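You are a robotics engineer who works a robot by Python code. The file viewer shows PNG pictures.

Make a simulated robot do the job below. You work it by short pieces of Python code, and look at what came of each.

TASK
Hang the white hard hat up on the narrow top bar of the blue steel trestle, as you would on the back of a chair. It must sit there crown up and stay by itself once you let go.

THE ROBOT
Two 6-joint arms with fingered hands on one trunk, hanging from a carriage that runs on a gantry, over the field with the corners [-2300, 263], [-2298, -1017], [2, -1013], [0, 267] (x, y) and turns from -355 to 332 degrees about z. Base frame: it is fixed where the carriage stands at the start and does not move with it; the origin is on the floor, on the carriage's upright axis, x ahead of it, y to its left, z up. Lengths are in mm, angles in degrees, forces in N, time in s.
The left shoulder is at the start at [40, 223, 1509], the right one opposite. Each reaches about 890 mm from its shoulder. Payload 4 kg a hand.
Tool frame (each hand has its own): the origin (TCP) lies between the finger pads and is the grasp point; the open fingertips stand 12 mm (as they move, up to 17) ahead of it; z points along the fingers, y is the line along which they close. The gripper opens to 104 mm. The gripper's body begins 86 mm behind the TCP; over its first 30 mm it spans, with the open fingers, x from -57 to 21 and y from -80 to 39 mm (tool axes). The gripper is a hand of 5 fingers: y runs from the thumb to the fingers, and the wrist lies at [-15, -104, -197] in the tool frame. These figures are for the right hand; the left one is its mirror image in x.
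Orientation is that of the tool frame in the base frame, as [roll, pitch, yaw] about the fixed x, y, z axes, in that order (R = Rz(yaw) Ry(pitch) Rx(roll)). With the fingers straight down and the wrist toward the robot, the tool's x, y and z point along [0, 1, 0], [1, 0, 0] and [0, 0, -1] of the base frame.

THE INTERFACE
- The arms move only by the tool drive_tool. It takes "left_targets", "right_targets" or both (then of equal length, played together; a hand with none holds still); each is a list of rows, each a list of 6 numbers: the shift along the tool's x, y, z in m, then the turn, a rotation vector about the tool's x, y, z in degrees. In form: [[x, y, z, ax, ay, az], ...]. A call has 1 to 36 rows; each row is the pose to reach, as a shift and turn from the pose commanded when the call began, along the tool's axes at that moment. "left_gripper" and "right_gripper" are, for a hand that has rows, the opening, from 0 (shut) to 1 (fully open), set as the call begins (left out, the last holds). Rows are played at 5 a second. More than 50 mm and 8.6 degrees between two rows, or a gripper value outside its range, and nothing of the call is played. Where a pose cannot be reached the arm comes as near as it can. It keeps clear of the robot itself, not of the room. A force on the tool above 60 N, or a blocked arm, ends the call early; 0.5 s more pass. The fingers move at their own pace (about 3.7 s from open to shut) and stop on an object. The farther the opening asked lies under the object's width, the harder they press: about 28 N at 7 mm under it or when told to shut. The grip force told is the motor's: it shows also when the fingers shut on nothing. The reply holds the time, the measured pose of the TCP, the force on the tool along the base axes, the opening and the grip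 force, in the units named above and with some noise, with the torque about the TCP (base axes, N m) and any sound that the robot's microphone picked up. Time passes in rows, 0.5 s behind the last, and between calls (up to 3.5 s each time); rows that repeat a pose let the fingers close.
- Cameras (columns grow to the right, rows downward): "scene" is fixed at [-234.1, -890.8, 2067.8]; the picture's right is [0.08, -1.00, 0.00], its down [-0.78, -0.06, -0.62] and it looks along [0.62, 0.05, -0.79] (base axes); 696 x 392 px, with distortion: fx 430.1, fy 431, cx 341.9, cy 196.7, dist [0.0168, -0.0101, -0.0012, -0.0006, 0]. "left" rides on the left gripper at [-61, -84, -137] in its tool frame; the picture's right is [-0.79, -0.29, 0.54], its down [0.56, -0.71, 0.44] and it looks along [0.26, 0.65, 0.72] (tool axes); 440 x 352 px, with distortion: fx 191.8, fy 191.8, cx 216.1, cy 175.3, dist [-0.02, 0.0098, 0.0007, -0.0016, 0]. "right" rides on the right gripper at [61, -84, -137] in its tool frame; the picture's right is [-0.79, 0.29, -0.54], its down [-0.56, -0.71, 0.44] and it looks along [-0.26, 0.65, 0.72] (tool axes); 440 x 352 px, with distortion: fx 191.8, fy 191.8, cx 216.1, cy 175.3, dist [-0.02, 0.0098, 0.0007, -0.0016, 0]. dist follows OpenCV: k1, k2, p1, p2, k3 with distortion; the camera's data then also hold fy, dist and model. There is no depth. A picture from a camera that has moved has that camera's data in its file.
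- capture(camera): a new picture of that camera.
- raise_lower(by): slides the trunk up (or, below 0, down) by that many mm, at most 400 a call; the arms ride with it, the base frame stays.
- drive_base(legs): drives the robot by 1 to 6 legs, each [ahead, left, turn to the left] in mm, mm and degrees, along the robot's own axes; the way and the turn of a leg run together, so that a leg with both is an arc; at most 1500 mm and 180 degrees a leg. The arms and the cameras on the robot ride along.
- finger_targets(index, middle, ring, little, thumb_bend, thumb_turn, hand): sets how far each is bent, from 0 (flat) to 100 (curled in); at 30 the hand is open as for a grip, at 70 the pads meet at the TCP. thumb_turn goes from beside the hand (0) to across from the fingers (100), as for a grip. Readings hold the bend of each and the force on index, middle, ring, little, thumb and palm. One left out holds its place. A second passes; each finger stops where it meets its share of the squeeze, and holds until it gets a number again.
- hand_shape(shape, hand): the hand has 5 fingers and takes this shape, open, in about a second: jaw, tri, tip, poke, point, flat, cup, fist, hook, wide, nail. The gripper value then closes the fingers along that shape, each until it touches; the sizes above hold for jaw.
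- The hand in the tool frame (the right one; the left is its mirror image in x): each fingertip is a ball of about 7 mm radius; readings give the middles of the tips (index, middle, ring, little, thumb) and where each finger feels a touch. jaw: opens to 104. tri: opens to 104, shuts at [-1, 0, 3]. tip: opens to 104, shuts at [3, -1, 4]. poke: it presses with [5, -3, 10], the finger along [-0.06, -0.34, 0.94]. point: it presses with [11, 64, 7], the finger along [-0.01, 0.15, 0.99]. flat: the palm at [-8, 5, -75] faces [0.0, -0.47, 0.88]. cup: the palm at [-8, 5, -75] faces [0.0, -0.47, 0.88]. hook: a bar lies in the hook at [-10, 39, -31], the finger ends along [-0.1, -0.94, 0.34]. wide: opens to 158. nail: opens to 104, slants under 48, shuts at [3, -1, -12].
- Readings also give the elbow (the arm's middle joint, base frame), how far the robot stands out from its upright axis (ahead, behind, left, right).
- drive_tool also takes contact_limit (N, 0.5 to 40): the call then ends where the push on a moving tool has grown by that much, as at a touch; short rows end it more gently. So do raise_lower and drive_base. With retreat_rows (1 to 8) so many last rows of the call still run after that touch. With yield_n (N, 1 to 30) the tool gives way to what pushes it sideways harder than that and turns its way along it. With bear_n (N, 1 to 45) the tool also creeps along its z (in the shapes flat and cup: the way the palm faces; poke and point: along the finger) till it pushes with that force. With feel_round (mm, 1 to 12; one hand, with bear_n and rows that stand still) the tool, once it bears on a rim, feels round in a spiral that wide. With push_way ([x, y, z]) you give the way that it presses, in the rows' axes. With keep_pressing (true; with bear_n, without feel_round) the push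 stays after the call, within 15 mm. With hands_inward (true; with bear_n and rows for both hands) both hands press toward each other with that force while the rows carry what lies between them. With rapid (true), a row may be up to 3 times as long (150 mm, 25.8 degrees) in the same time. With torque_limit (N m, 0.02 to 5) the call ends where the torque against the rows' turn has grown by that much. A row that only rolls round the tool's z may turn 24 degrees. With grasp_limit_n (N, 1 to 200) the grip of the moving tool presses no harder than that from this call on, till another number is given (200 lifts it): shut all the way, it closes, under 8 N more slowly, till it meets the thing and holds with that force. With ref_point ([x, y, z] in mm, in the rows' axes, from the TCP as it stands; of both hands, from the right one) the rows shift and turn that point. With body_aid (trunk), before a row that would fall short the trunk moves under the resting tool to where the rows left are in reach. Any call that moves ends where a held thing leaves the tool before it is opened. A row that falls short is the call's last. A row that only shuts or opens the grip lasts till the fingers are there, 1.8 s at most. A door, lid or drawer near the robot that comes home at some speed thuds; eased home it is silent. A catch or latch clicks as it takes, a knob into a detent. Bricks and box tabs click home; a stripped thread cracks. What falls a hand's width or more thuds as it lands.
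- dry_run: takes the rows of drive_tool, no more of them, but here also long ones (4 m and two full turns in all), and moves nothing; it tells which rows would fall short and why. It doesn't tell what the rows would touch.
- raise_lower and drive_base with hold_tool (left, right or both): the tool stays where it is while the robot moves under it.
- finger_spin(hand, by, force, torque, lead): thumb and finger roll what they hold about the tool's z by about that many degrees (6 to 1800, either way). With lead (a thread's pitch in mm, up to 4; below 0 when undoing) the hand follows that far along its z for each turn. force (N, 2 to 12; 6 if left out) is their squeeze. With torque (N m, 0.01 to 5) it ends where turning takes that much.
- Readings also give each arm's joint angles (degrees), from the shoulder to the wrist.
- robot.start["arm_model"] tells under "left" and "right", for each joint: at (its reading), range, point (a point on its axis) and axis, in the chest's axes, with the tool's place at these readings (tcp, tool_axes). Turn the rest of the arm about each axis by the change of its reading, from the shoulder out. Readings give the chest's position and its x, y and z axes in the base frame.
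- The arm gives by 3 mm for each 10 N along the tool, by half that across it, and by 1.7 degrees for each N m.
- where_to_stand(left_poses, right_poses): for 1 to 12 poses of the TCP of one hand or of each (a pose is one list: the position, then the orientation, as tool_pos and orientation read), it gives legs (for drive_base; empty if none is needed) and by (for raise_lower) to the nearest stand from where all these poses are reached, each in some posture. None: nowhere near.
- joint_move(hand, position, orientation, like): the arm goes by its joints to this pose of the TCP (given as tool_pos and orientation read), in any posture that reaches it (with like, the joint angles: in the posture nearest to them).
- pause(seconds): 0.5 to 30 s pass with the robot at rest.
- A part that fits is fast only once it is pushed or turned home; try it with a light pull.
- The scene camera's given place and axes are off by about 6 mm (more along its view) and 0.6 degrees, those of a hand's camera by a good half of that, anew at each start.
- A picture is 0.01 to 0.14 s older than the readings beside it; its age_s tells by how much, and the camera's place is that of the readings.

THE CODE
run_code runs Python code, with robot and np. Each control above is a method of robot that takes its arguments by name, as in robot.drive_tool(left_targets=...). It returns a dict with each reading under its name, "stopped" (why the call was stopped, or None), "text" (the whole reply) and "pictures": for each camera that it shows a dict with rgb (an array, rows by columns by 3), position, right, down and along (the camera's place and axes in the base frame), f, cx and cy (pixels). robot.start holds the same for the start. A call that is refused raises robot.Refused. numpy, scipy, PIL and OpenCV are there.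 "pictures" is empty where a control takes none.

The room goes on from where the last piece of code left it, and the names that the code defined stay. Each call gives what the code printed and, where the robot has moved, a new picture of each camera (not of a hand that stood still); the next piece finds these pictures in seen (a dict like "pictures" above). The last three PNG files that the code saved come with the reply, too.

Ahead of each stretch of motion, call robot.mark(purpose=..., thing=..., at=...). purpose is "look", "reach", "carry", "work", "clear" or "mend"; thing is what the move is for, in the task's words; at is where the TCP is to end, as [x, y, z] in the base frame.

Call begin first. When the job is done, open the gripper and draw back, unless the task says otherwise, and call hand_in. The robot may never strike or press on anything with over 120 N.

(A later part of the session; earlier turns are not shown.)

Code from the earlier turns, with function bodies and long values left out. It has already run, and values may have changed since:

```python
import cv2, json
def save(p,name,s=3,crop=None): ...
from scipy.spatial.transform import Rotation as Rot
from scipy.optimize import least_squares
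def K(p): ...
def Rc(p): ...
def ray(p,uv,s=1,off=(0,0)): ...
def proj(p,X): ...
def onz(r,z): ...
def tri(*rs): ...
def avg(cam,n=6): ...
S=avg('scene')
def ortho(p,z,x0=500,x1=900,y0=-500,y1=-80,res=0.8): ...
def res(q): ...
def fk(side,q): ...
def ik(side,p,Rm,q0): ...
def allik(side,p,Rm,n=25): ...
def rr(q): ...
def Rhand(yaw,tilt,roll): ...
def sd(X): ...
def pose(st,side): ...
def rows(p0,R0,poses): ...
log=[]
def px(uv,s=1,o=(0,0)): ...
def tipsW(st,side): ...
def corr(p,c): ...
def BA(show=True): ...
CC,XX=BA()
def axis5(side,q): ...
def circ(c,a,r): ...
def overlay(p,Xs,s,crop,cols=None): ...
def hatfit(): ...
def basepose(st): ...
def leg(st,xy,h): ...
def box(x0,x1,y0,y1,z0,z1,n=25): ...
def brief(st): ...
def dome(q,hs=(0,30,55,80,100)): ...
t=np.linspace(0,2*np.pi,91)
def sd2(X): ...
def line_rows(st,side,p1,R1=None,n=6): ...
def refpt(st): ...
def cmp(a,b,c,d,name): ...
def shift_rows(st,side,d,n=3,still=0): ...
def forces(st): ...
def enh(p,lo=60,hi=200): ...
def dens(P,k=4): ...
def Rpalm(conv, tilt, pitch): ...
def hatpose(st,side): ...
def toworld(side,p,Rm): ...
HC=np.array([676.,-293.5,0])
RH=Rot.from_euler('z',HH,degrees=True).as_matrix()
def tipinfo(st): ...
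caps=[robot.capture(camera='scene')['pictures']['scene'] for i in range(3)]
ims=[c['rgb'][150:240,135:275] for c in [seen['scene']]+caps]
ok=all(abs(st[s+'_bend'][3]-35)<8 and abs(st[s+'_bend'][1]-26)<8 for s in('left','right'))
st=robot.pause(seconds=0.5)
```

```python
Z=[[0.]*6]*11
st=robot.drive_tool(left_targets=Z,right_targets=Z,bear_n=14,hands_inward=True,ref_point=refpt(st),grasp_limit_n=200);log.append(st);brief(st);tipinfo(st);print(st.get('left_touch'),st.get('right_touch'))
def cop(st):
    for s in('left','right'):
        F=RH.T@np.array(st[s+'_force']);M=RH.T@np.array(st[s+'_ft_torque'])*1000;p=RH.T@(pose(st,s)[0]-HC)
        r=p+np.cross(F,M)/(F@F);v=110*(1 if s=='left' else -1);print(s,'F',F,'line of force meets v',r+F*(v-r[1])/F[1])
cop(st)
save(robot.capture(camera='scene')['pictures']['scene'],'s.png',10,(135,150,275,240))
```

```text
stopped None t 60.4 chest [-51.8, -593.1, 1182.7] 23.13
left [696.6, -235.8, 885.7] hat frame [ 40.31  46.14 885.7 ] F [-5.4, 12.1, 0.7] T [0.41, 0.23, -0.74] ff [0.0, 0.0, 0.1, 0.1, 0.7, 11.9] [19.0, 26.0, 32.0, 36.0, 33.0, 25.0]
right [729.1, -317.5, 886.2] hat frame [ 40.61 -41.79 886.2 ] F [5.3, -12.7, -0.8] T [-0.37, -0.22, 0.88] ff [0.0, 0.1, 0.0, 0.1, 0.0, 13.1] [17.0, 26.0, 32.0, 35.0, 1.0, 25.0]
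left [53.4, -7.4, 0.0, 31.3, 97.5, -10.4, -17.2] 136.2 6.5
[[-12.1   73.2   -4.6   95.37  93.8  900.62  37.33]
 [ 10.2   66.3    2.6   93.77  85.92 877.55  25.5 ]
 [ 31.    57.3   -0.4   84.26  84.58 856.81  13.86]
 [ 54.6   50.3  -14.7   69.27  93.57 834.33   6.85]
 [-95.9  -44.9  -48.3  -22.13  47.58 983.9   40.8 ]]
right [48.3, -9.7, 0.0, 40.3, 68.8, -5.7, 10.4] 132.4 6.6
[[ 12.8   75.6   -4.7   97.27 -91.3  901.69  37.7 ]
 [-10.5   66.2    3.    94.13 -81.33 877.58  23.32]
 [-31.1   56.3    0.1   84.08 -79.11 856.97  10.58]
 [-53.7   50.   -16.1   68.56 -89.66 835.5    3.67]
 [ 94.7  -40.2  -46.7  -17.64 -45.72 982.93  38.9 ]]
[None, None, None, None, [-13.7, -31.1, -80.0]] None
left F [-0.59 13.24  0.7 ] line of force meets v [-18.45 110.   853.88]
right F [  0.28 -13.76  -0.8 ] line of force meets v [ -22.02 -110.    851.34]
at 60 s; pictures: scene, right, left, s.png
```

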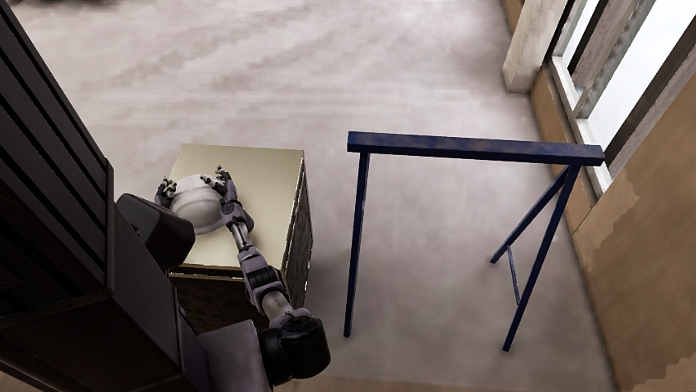

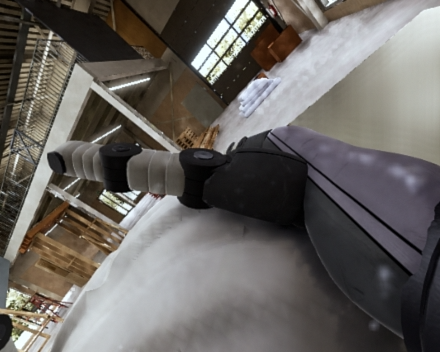

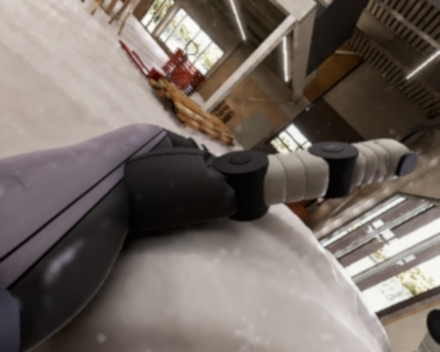

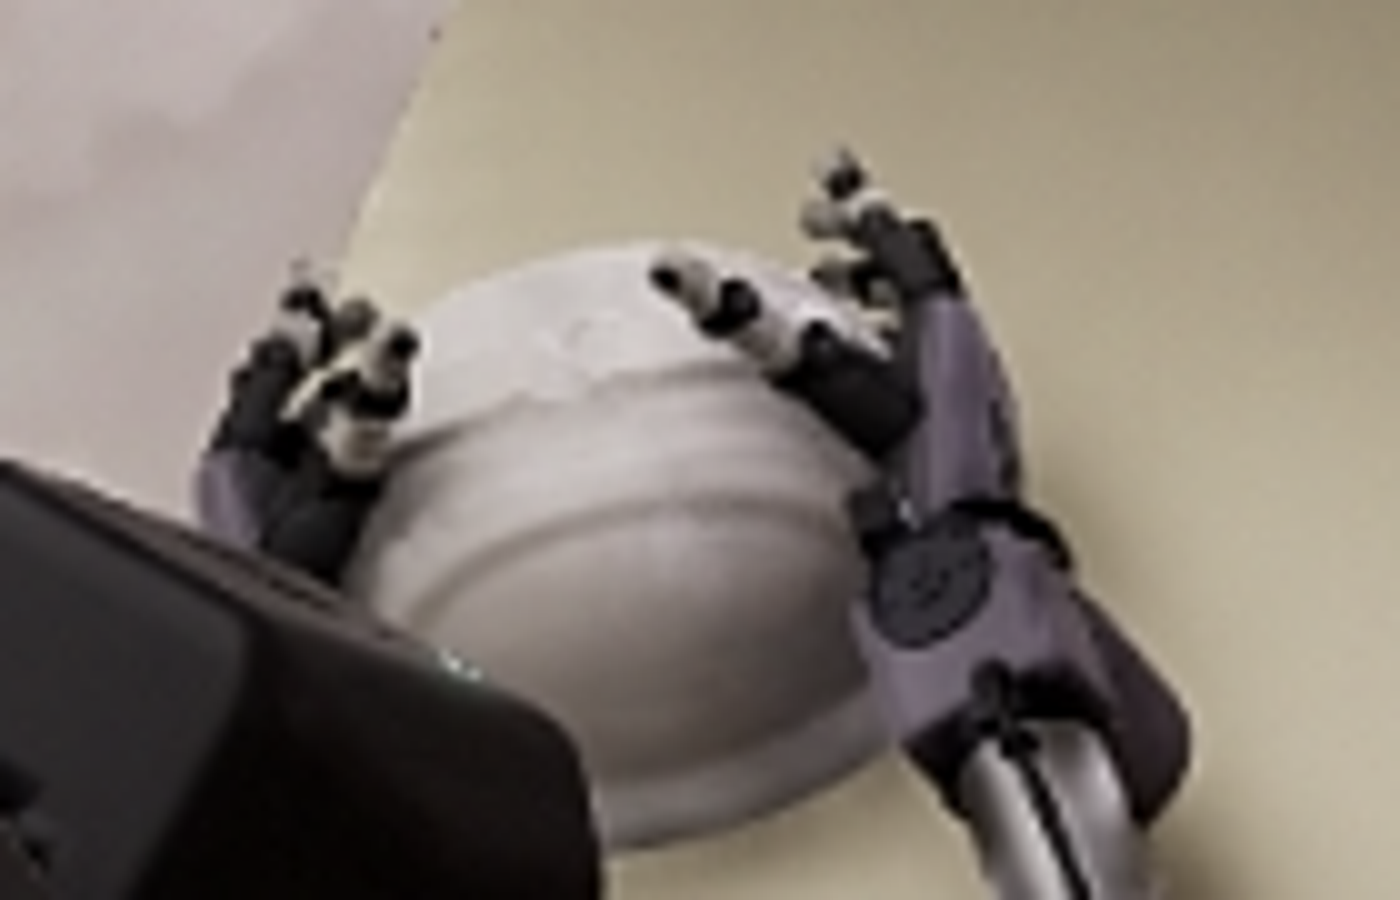

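```python
st=robot.finger_targets(little=45,thumb_bend=68,hand='left')
st=robot.finger_targets(little=42,thumb_bend=68,hand='right')
st=robot.pause(seconds=1.0);brief(st);tipinfo(st);cop(st);print(st.get('left_touch'),st.get('right_touch'),st['left_mean force'],st['right_mean force'])
```

```text
stopped None t 64.0 chest [-51.8, -593.0, 1182.7] 23.13
left [697.1, -234.8, 884.7] hat frame [ 41.15  46.88 884.7 ] F [-3.8, 13.2, -0.3] T [0.52, 0.1, -0.79] ff [0.0, 0.1, 0.0, 2.8, 0.8, 10.9] [18.0, 26.0, 32.0, 41.0, 52.0, 25.0]
right [728.9, -317.4, 885.6] hat frame [ 40.46 -41.62 885.6 ] F [2.9, -13.4, 0.6] T [-0.5, -0.08, 0.78] ff [0.1, 0.0, 0.1, 0.1, 0.0, 14.3] [17.0, 26.0, 32.0, 41.0, 40.0, 25.0]
left [53.5, -7.3, 0.0, 31.1, 98.3, -10.4, -18.1] 102.9 6.5
[[-13.6   74.2   -4.1   97.33  94.6  901.24  39.41]
 [ 10.2   66.3    2.6   94.61  86.68 876.68  26.4 ]
 [ 31.    57.3   -0.4   85.12  85.39 855.92  14.91]
 [ 51.6   44.8  -13.    66.95  89.42 836.09   2.36]
 [-83.3  -14.4  -40.2    7.26  61.77 970.68  30.71]]
right [48.4, -9.7, 0.0, 40.1, 68.7, -5.4, 10.4] 91.5 7.5
[[ 12.8   75.6   -4.7   96.78 -91.47 901.25  37.28]
 [-10.5   66.2    3.    93.7  -81.56 877.11  23.  ]
 [-31.1   56.3    0.1   83.66 -79.35 856.49  10.32]
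 [-53.1   45.1  -14.3   65.38 -85.36 835.36  -1.58]
 [ 82.1    0.3  -35.2   20.68 -62.26 970.23  31.8 ]]
left F [ 1.3  13.67 -0.3 ] line of force meets v [-10.67 110.   845.04]
right F [ -2.21 -13.53   0.6 ] line of force meets v [ -28.35 -110.    852.16]
[None, None, None, [51.2, 25.6, -45.3], [-13.6, -31.7, -79.5]] None [-7.06, 12.89, 2.01] [6.69, -13.24, 0.24]
at 64 s; pictures: scene, right, left
```

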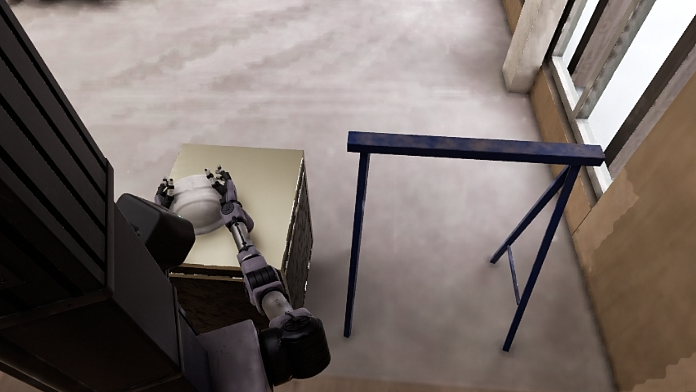

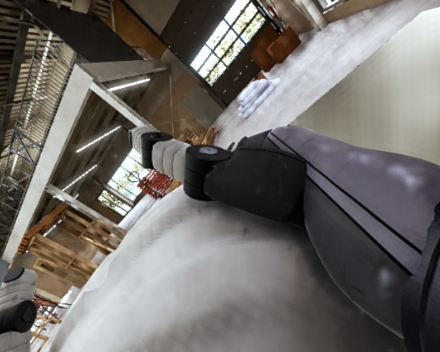

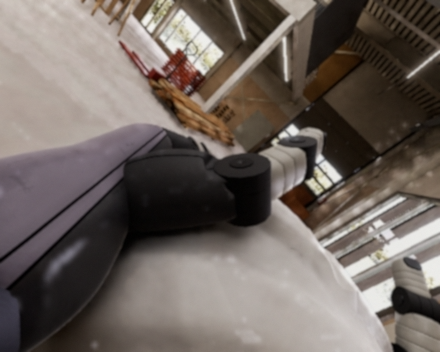

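```python
B0={k:robot.capture(camera=k)['pictures'][k] for k in('scene','right','left')};stB0=st
robot.mark(purpose='carry',thing='white hard hat',at=[729.,-317.,1235.])
st=robot.raise_lower(by=18);brief(st);cop(st)
B1={k:robot.capture(camera=k)['pictures'][k] for k in('right','left','scene')}
st=robot.pause(seconds=1.5);brief(st);cop(st);print(st['left_mean force'],st['right_mean force'])
B2={k:robot.capture(camera=k)['pictures'][k] for k in('right','left','scene')}
def strip(Bs,name):
    save(np.vstack([np.hstack([b['right']['rgb'][130:,50:360],b['left']['rgb'][130:,80:390],cv2.resize(b['scene']['rgb'][165:239,150:250],None,fx=3,fy=3,interpolation=cv2.INTER_CUBIC)]) for b in Bs]),name,2)
strip([B0,B1,B2],'c.png')
```

```text
stopped None t 65.0 chest [-53.8, -591.5, 1199.8] 23.13
left [695.1, -236.5, 902.1] hat frame [ 38.66  46.03 902.1 ] F [-5.5, 12.1, 0.1] T [0.37, 0.1, -0.66] ff [0.1, 0.0, 0.0, 0.4, 0.0, 12.3] [18.0, 26.0, 32.0, 43.0, 57.0, 25.0]
right [728.3, -317.7, 903.5] hat frame [ 39.79 -41.68 903.5 ] F [5.1, -11.2, -2.2] T [-0.31, -0.28, 0.53] ff [0.0, 0.0, 0.0, 6.1, 0.1, 7.7] [17.0, 26.0, 32.0, 44.0, 40.0, 25.0]
left F [-0.68 13.27  0.1 ] line of force meets v [-14.31 110.   874.15]
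right F [  0.64 -12.29  -2.2 ] line of force meets v [  -0.22 -110.    859.32]
stopped None t 66.5 chest [-53.4, -591.4, 1199.8] 23.13
left [696.9, -237.9, 904.0] hat frame [ 39.82  44.07 904.  ] F [-5.1, 13.0, -1.5] T [0.34, 0.07, -0.79] ff [0.0, 0.0, 0.1, 0.3, 0.1, 11.9] [18.0, 26.0, 32.0, 44.0, 57.0, 25.0]
right [727.7, -316.9, 903.3] hat frame [ 39.53 -40.72 903.3 ] F [4.6, -11.9, 0.1] T [-0.27, -0.17, 0.77] ff [0.0, 0.0, 0.0, 1.0, 0.0, 11.7] [17.0, 26.0, 32.0, 41.0, 40.0, 25.0]
left F [ 0.02 13.96 -1.5 ] line of force meets v [-16.46 110.   872.43]
right F [ -0.08 -12.76   0.1 ] line of force meets v [ -21.23 -110.    879.3 ]
[-4.79, 11.7, -1.4] [5.01, -11.82, -1.5]
at 66 s; pictures: scene, right, left, c.png
```

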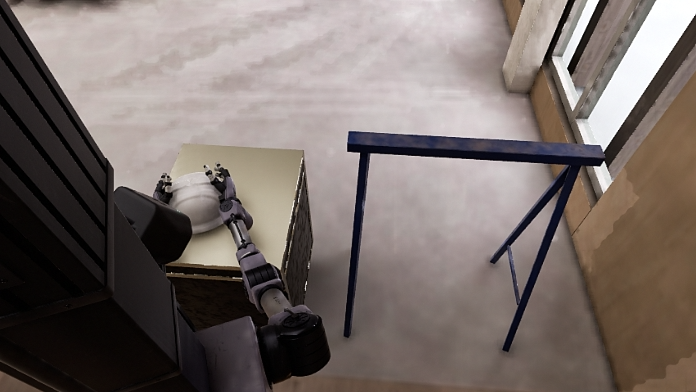

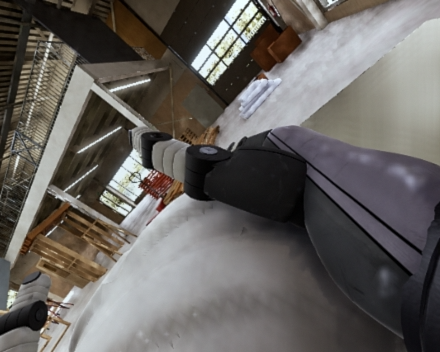

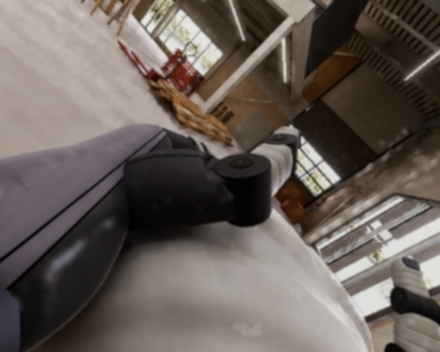

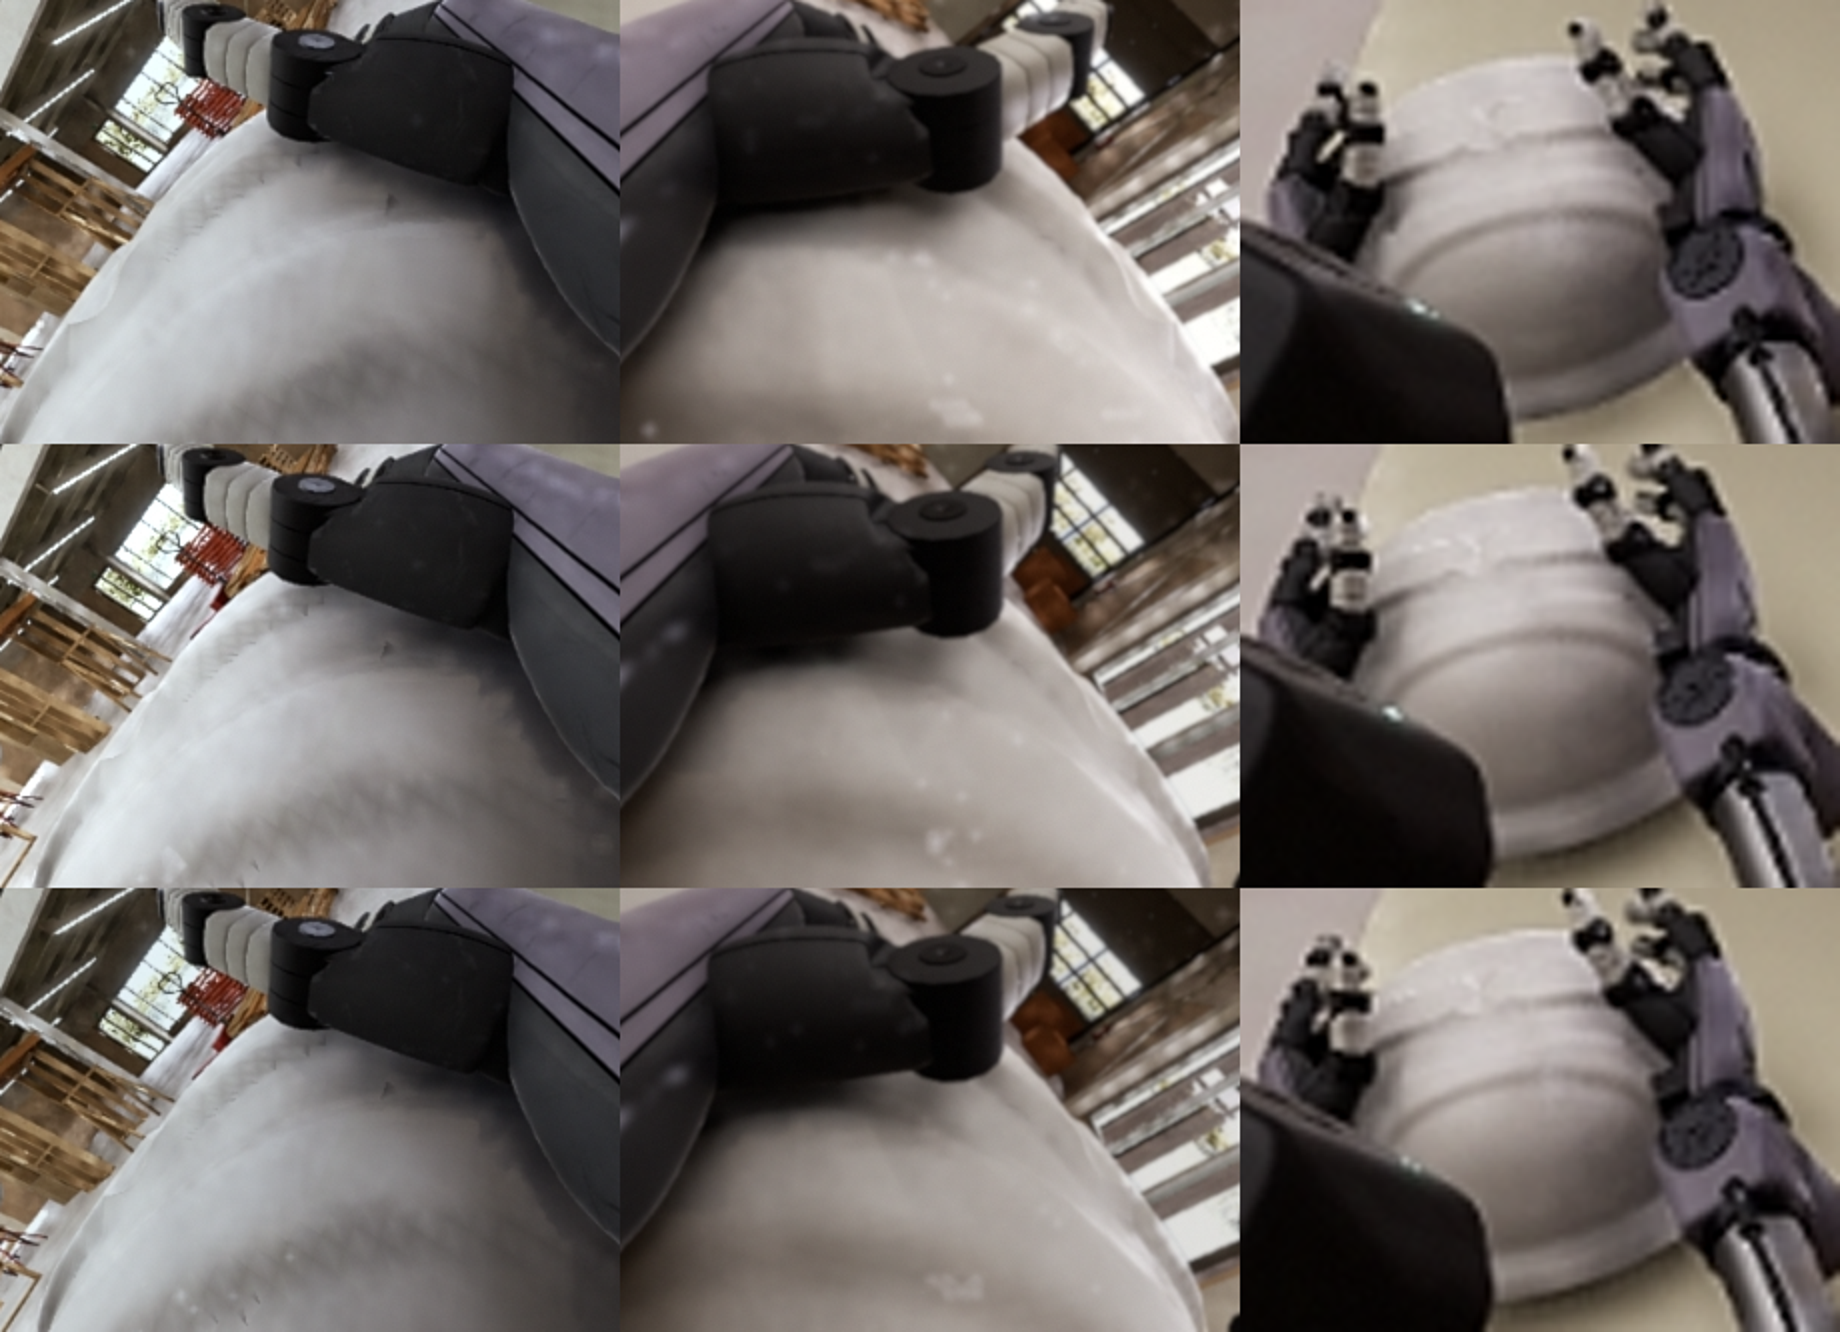

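```python
st=robot.pause(seconds=5);brief(st);cop(st);print(st['left_mean force'],st['right_mean force'],st.get('left_touch'),st.get('right_touch'))
B3={k:robot.capture(camera=k)['pictures'][k] for k in('right','left','scene')}
strip([B0,B2,B3],'c.png')
```

```text
stopped None t 71.5 chest [-53.5, -591.4, 1199.8] 23.13
left [696.8, -237.8, 903.6] hat frame [ 39.77  44.2  903.6 ] F [-5.0, 11.7, -1.2] T [0.36, 0.05, -0.77] ff [0.0, 0.0, 0.0, 0.2, 0.0, 12.1] [18.0, 26.0, 32.0, 44.0, 57.0, 25.0]
right [727.6, -316.2, 903.7] hat frame [ 39.69 -40.03 903.7 ] F [4.7, -12.6, -1.5] T [-0.29, -0.2, 0.8] ff [0.0, 0.0, 0.0, 0.0, 0.0, 12.6] [17.0, 26.0, 32.0, 38.0, 40.0, 25.0]
left F [-0.36 12.72 -1.2 ] line of force meets v [-22.83 110.   869.67]
right F [ -0.24 -13.45  -1.5 ] line of force meets v [ -21.06 -110.    870.37]
[-5.29, 11.88, -1.34] [5.27, -11.82, -0.23] None None
at 71 s; pictures: scene, c.png
```

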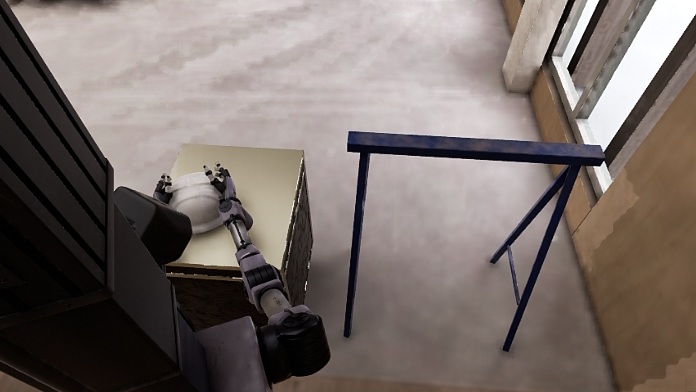

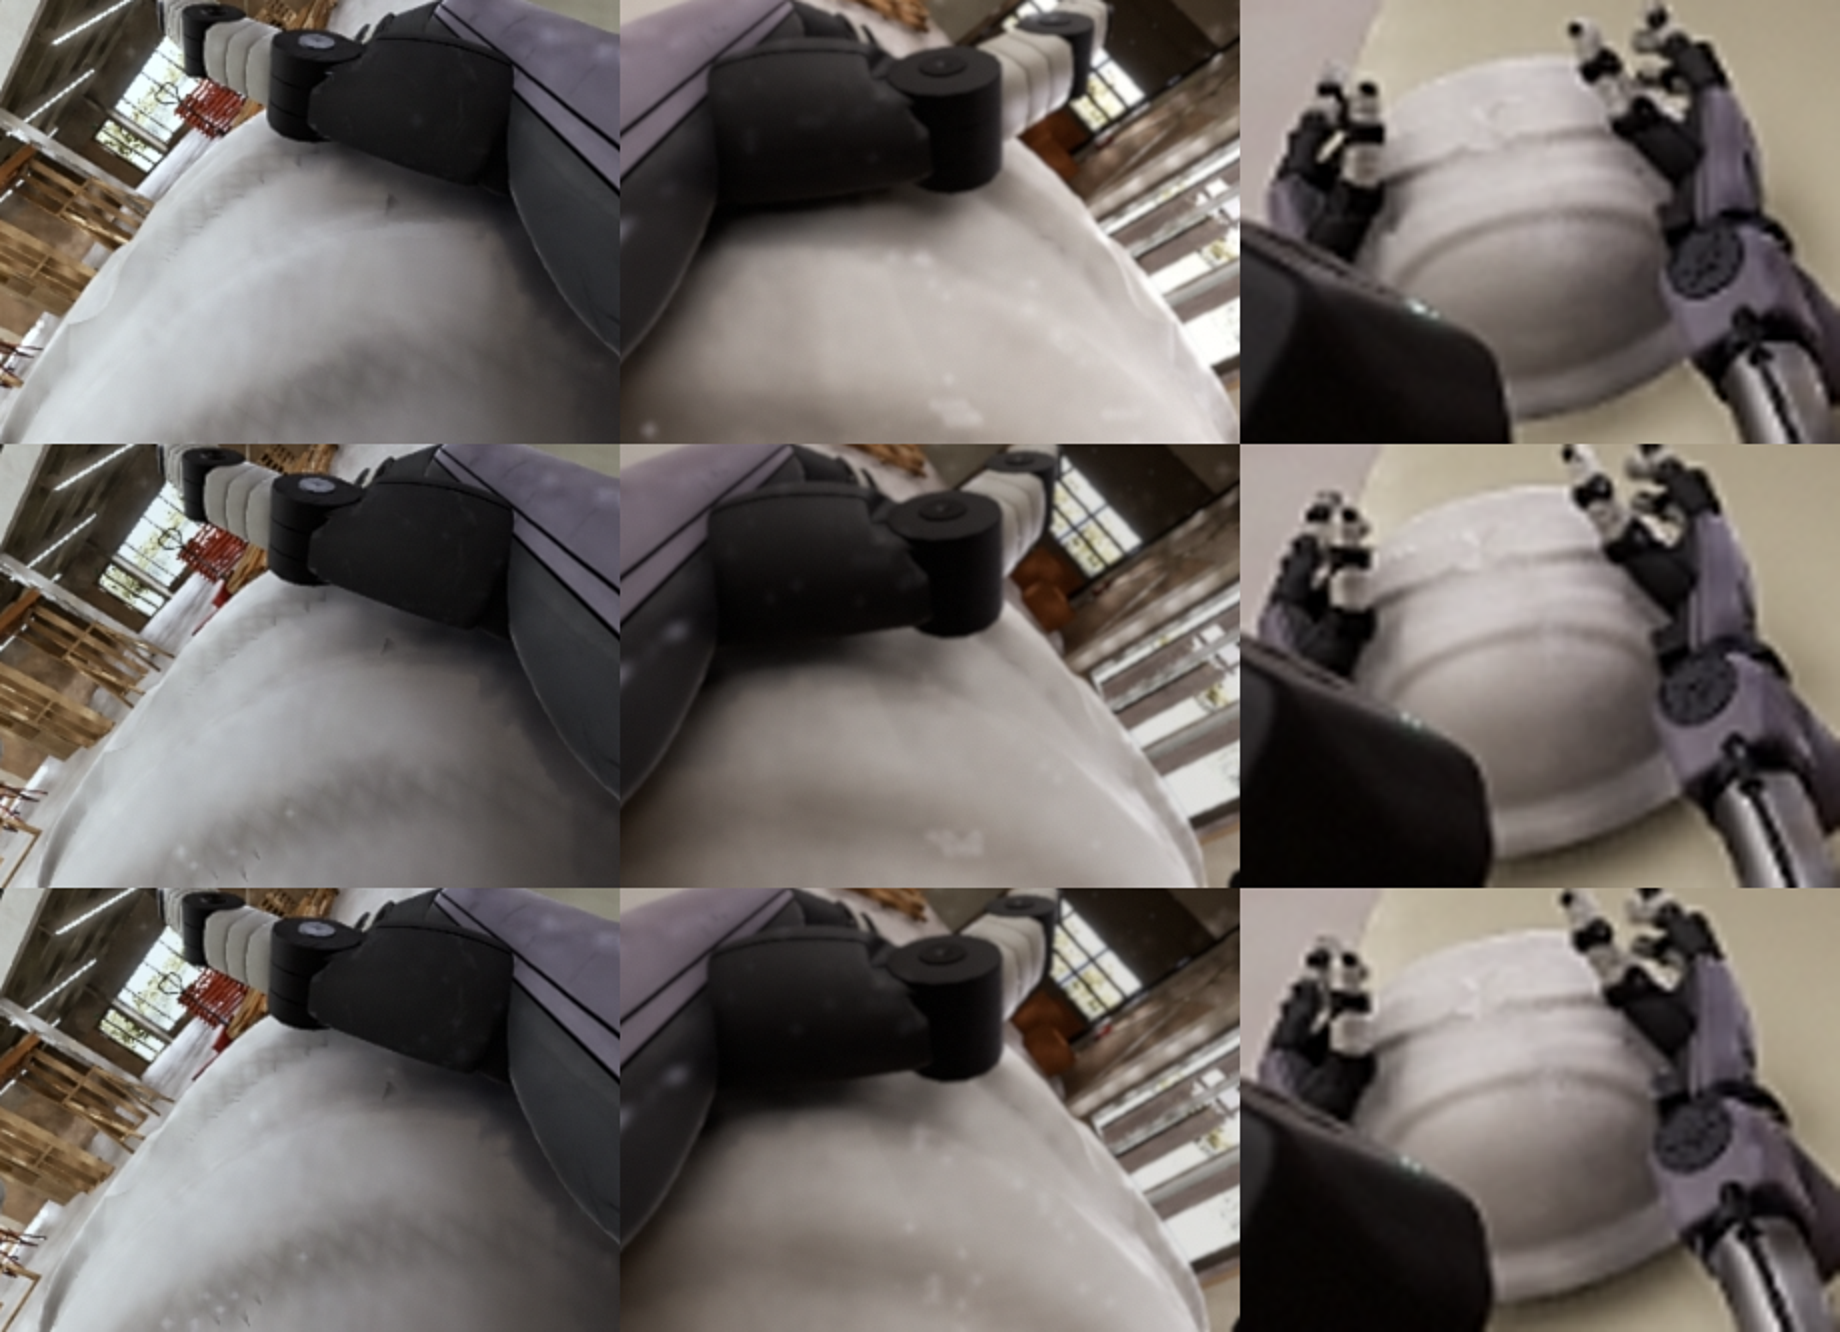

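```python
def hp(p,s=4,g=10):
    a=p['rgb'].astype(np.float32).mean(2);a=cv2.GaussianBlur(a,(0,0),.7);return np.clip(128+g*(a-cv2.GaussianBlur(a,(0,0),s)),0,255).astype(np.uint8)
save(np.vstack([hp(b['right'])[180:,50:360] for b in(B0,B3)]),'r.png',5)
save(np.vstack([hp(b['left'])[180:,90:400] for b in(B0,B3)]),'l.png',5)
save(np.vstack([b['scene']['rgb'][160:240,150:250] for b in(B0,B3)]),'s.png',11)
Sc=corr(S,CC['scene'])
for X in ([664,-298,934],[570,-330,801]): print(proj(Sc,np.array(X)+[-1,-1,18.5])-proj(Sc,X))
```

```text
[[-1.31 -3.23]]
[[-1.15 -2.69]]
at 71 s; pictures: r.png, l.png, s.png
```

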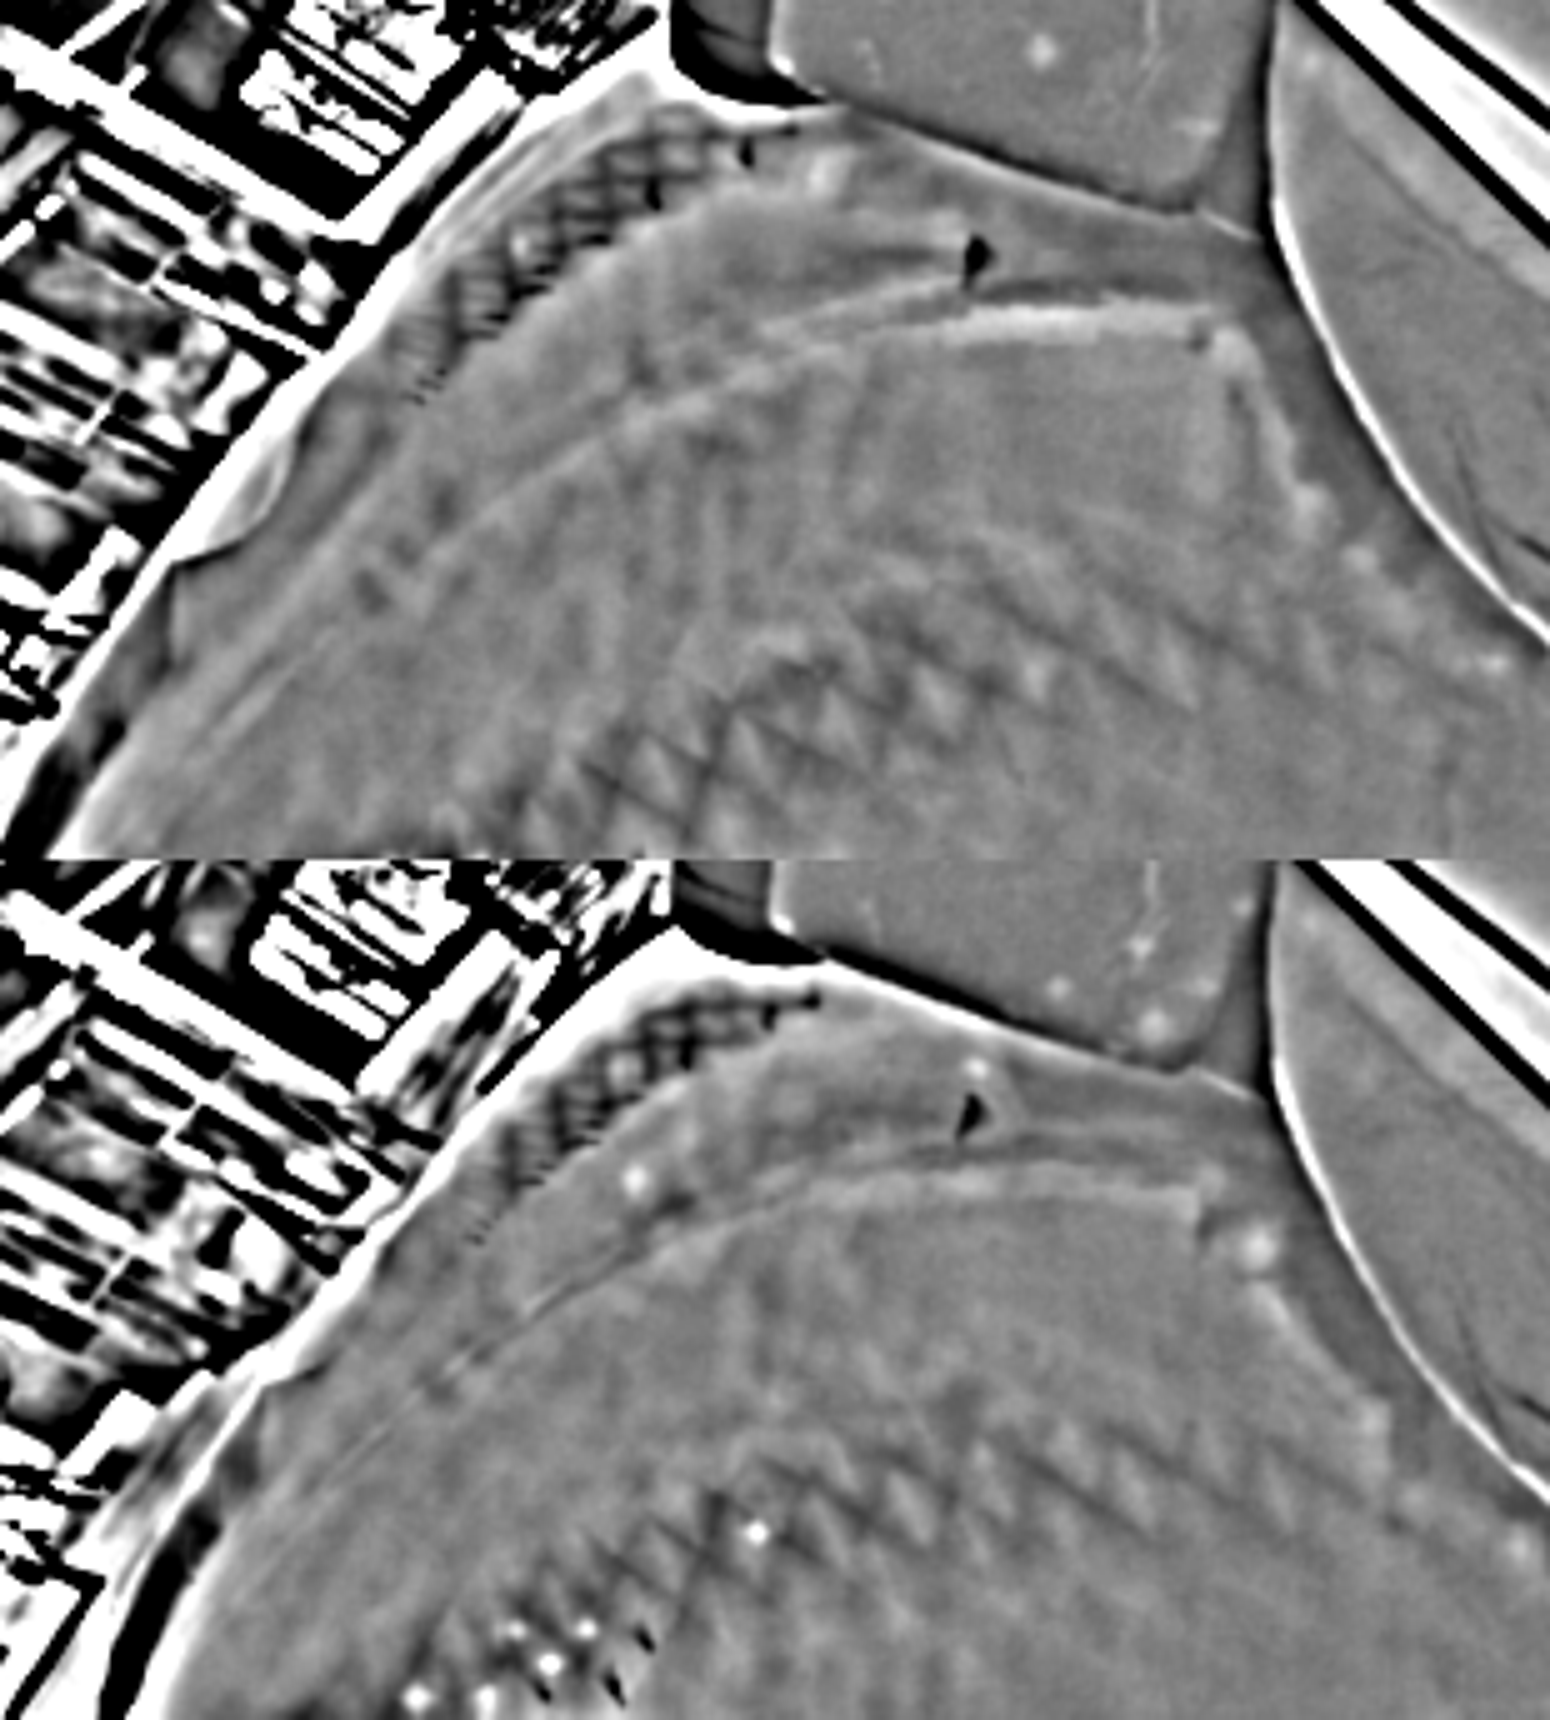

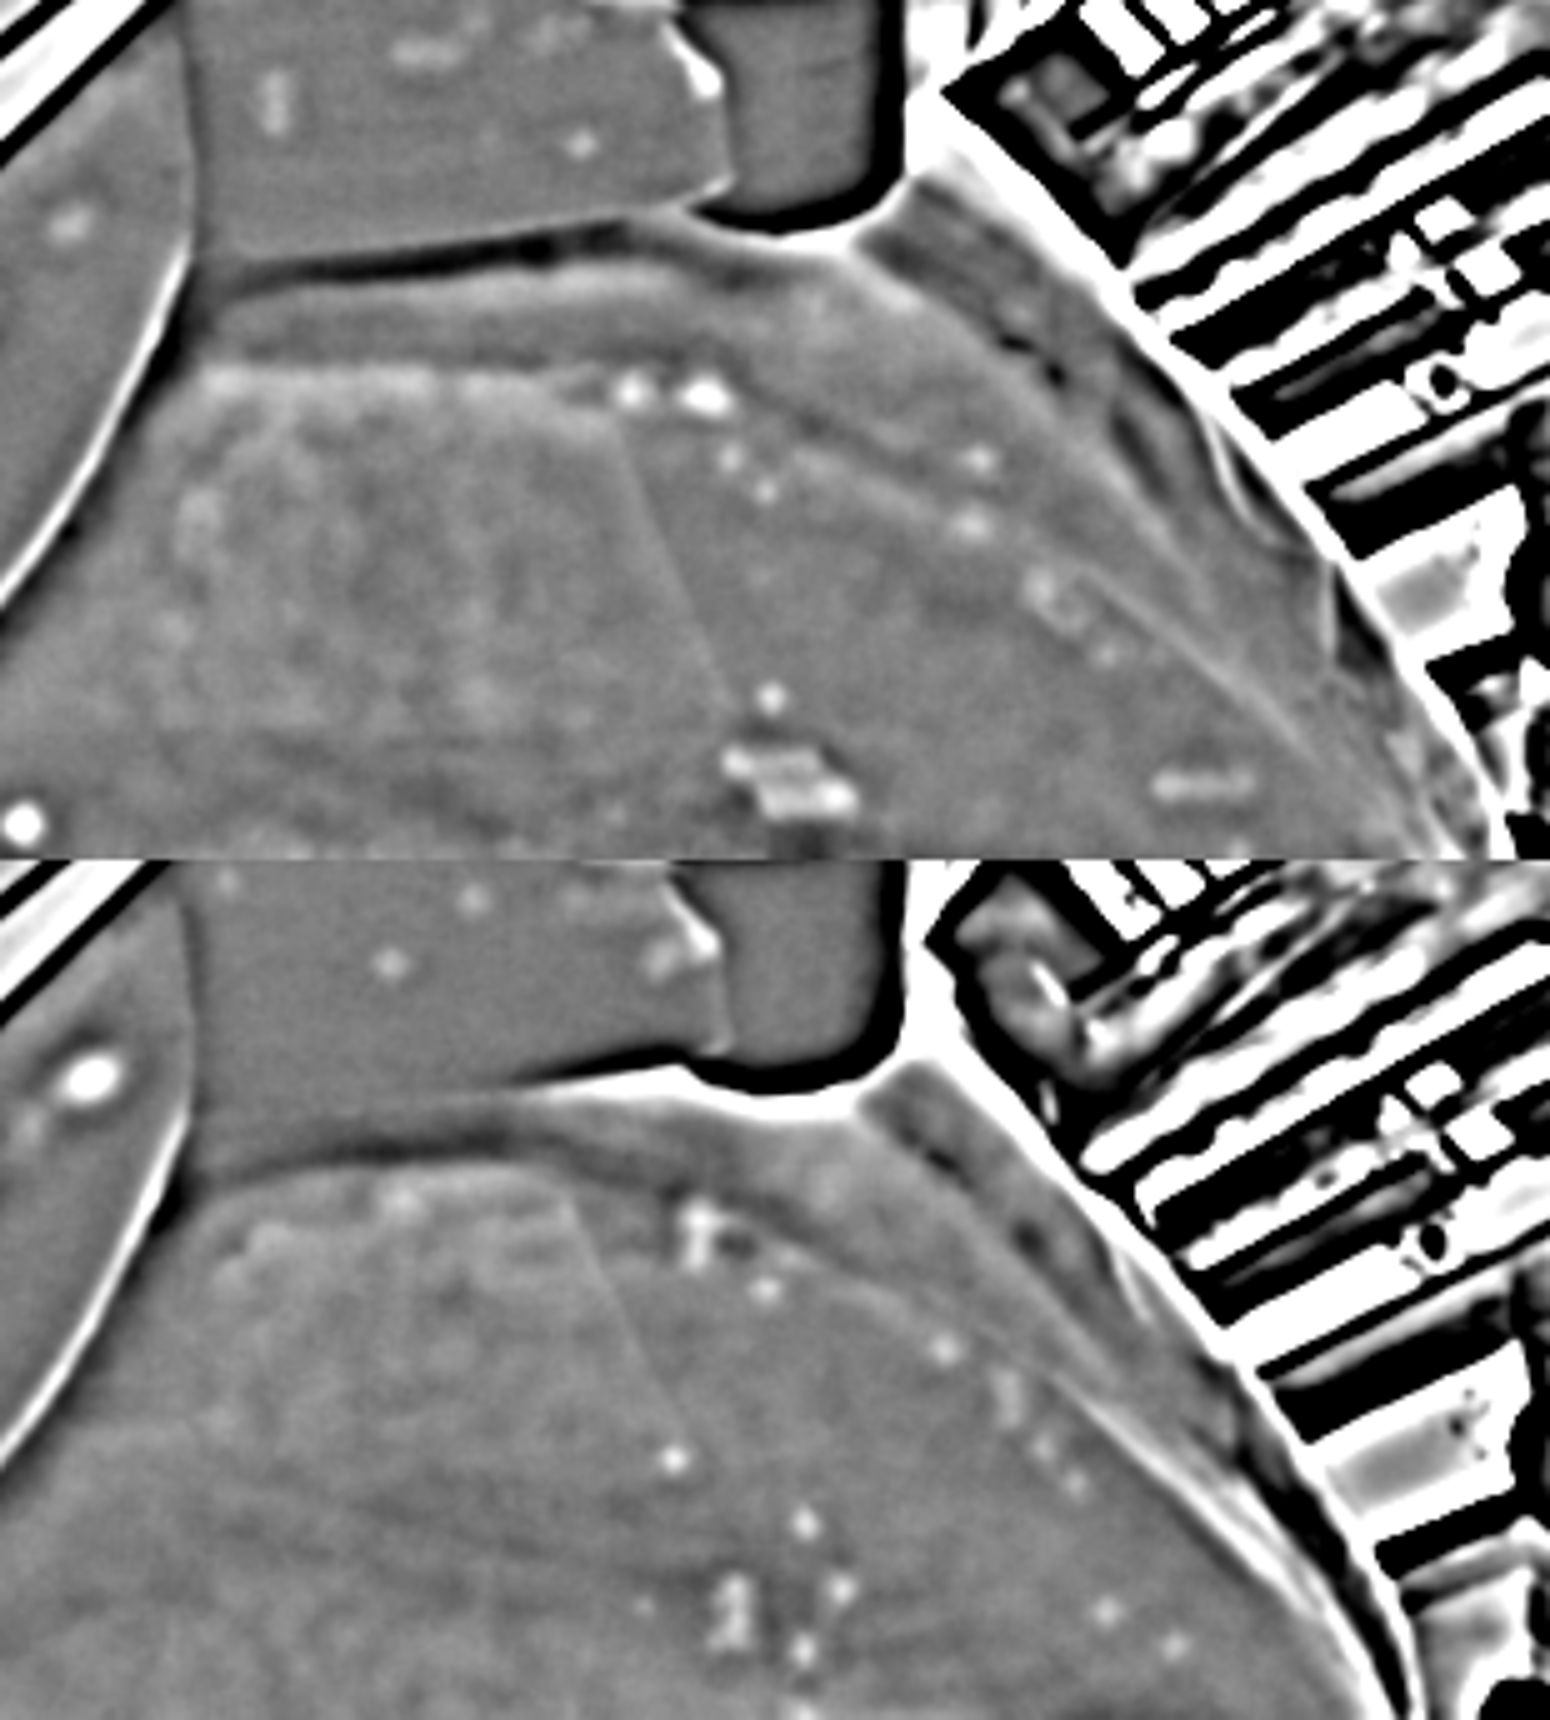

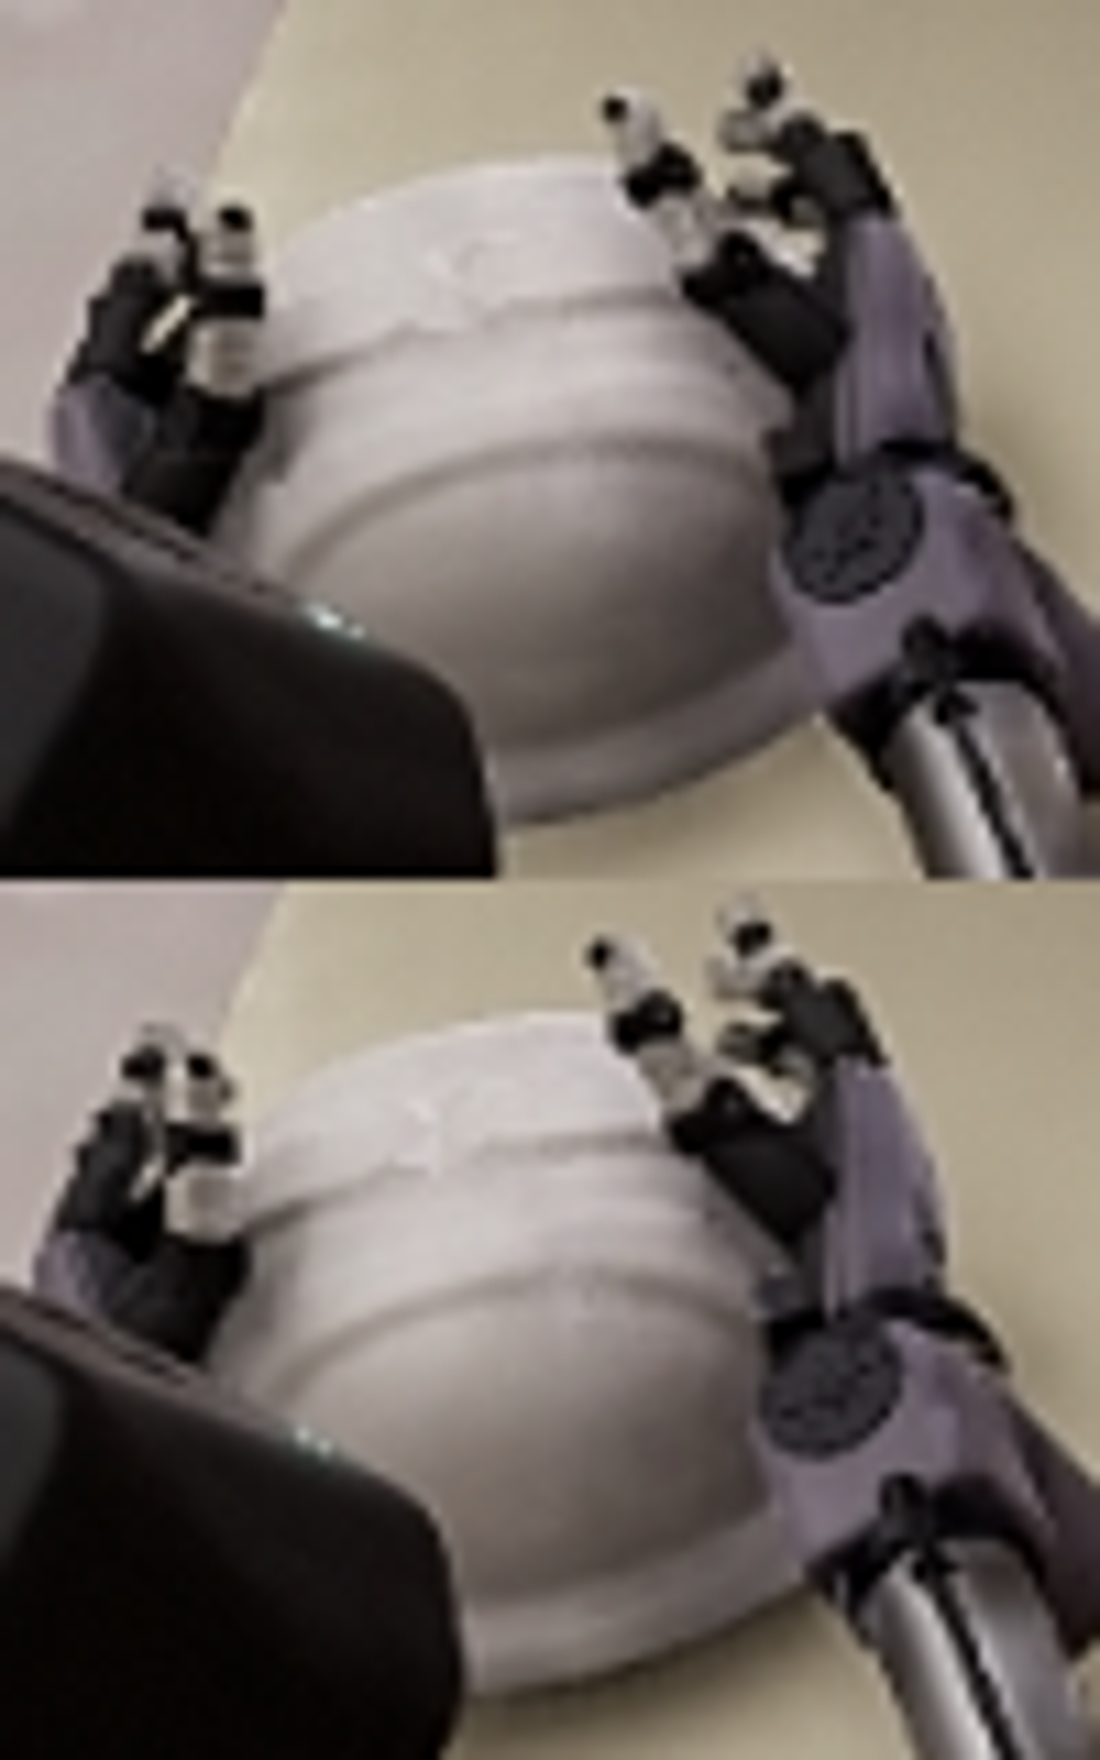

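```python
def hit(r):
    o,d=r;t0=np.linalg.norm(o-(HC+[0,0,860]));t=np.arange(max(t0-200,5),t0+100,.25);X=(o+d*t[:,None]-HC)@RH
    s=sd2(X)[0]+7;s[X[:,2]<822]=99;i=np.argmax(s<0) if (s<0).any() else np.argmin(s);return o+d*t[i]
M=[('right',(978,260),(970,255)),('right',(747,153),(768,157)),('right',(420,400),(475,380)),('right',(172,570),(268,532)),('right',(1200,343),(1205,360)),('right',(372,590),(437,533)),('right',(640,372),(680,345)),
('left',(1055,375),(945,300)),('left',(1215,430),(1112,390)),('left',(625,440),(570,345)),('scene',(415,325),(398,285)),('scene',(487,318),(465,277))]
cf={'right':(5,(50,180)),'left':(5,(90,180)),'scene':(11,(150,160))}
P3=[hit(ray(corr(B0[c],CC[c]),a,*cf[c])) for c,a,b in M];print((np.array(P3)-HC)@RH)
c0=HC+[0,0,801]
def mv(x,X): return (X-c0)@RH@Rot.from_rotvec(x[3:],degrees=True).as_matrix().T@RH.T+c0+RH@x[:3]
def r(x): return np.concatenate([(proj(corr(B3[c],CC[c]),mv(x,X))[0]-px(b,*cf[c]))/{'right':1,'left':3,'scene':.4}[c] for (c,a,b),X in zip(M,P3)])
f=least_squares(r,[0,0,18,0,0,0.],loss='soft_l1');print(f.x,f.fun)
RIM2=np.c_[114*np.cos(t)*(1-.035*np.sin(t)),144.5*np.sin(t)+16,0*t]@RH.T+c0
print('rim z',mv(f.x,RIM2)[::10,2])
```

```text
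[[-39.26 -71.17 910.76]
 [-23.45 -61.05 926.39]
 [-31.43 -27.2  936.22]
 [-18.25  16.96 940.46]
 [-45.72 -78.82 894.9 ]
 [-44.13 -21.06 932.18]
 [-40.07 -46.77 926.44]
 [-30.7   35.05 934.7 ]
 [-21.55  13.11 940.22]
 [-47.    62.23 912.15]
 [-18.22  14.96 940.45]
 [-21.77  -6.58 940.41]]
[-0.91 -0.61  9.4  -0.62  3.58 -1.77] [ 0.42  1.03  0.55  0.76  1.03 -1.13 -0.08 -1.58 -5.92 -3.8  -0.21  0.55 -2.31  1.46  0.7   1.49 -0.33 -0.52  0.2   1.44  0.29  0.06  1.32  0.44]
rim z [803.11 803.8  807.34 812.18 816.23 817.55 815.35 810.61 805.74 803.11]
at 71 s; pictures: none, as the robot has not moved
```

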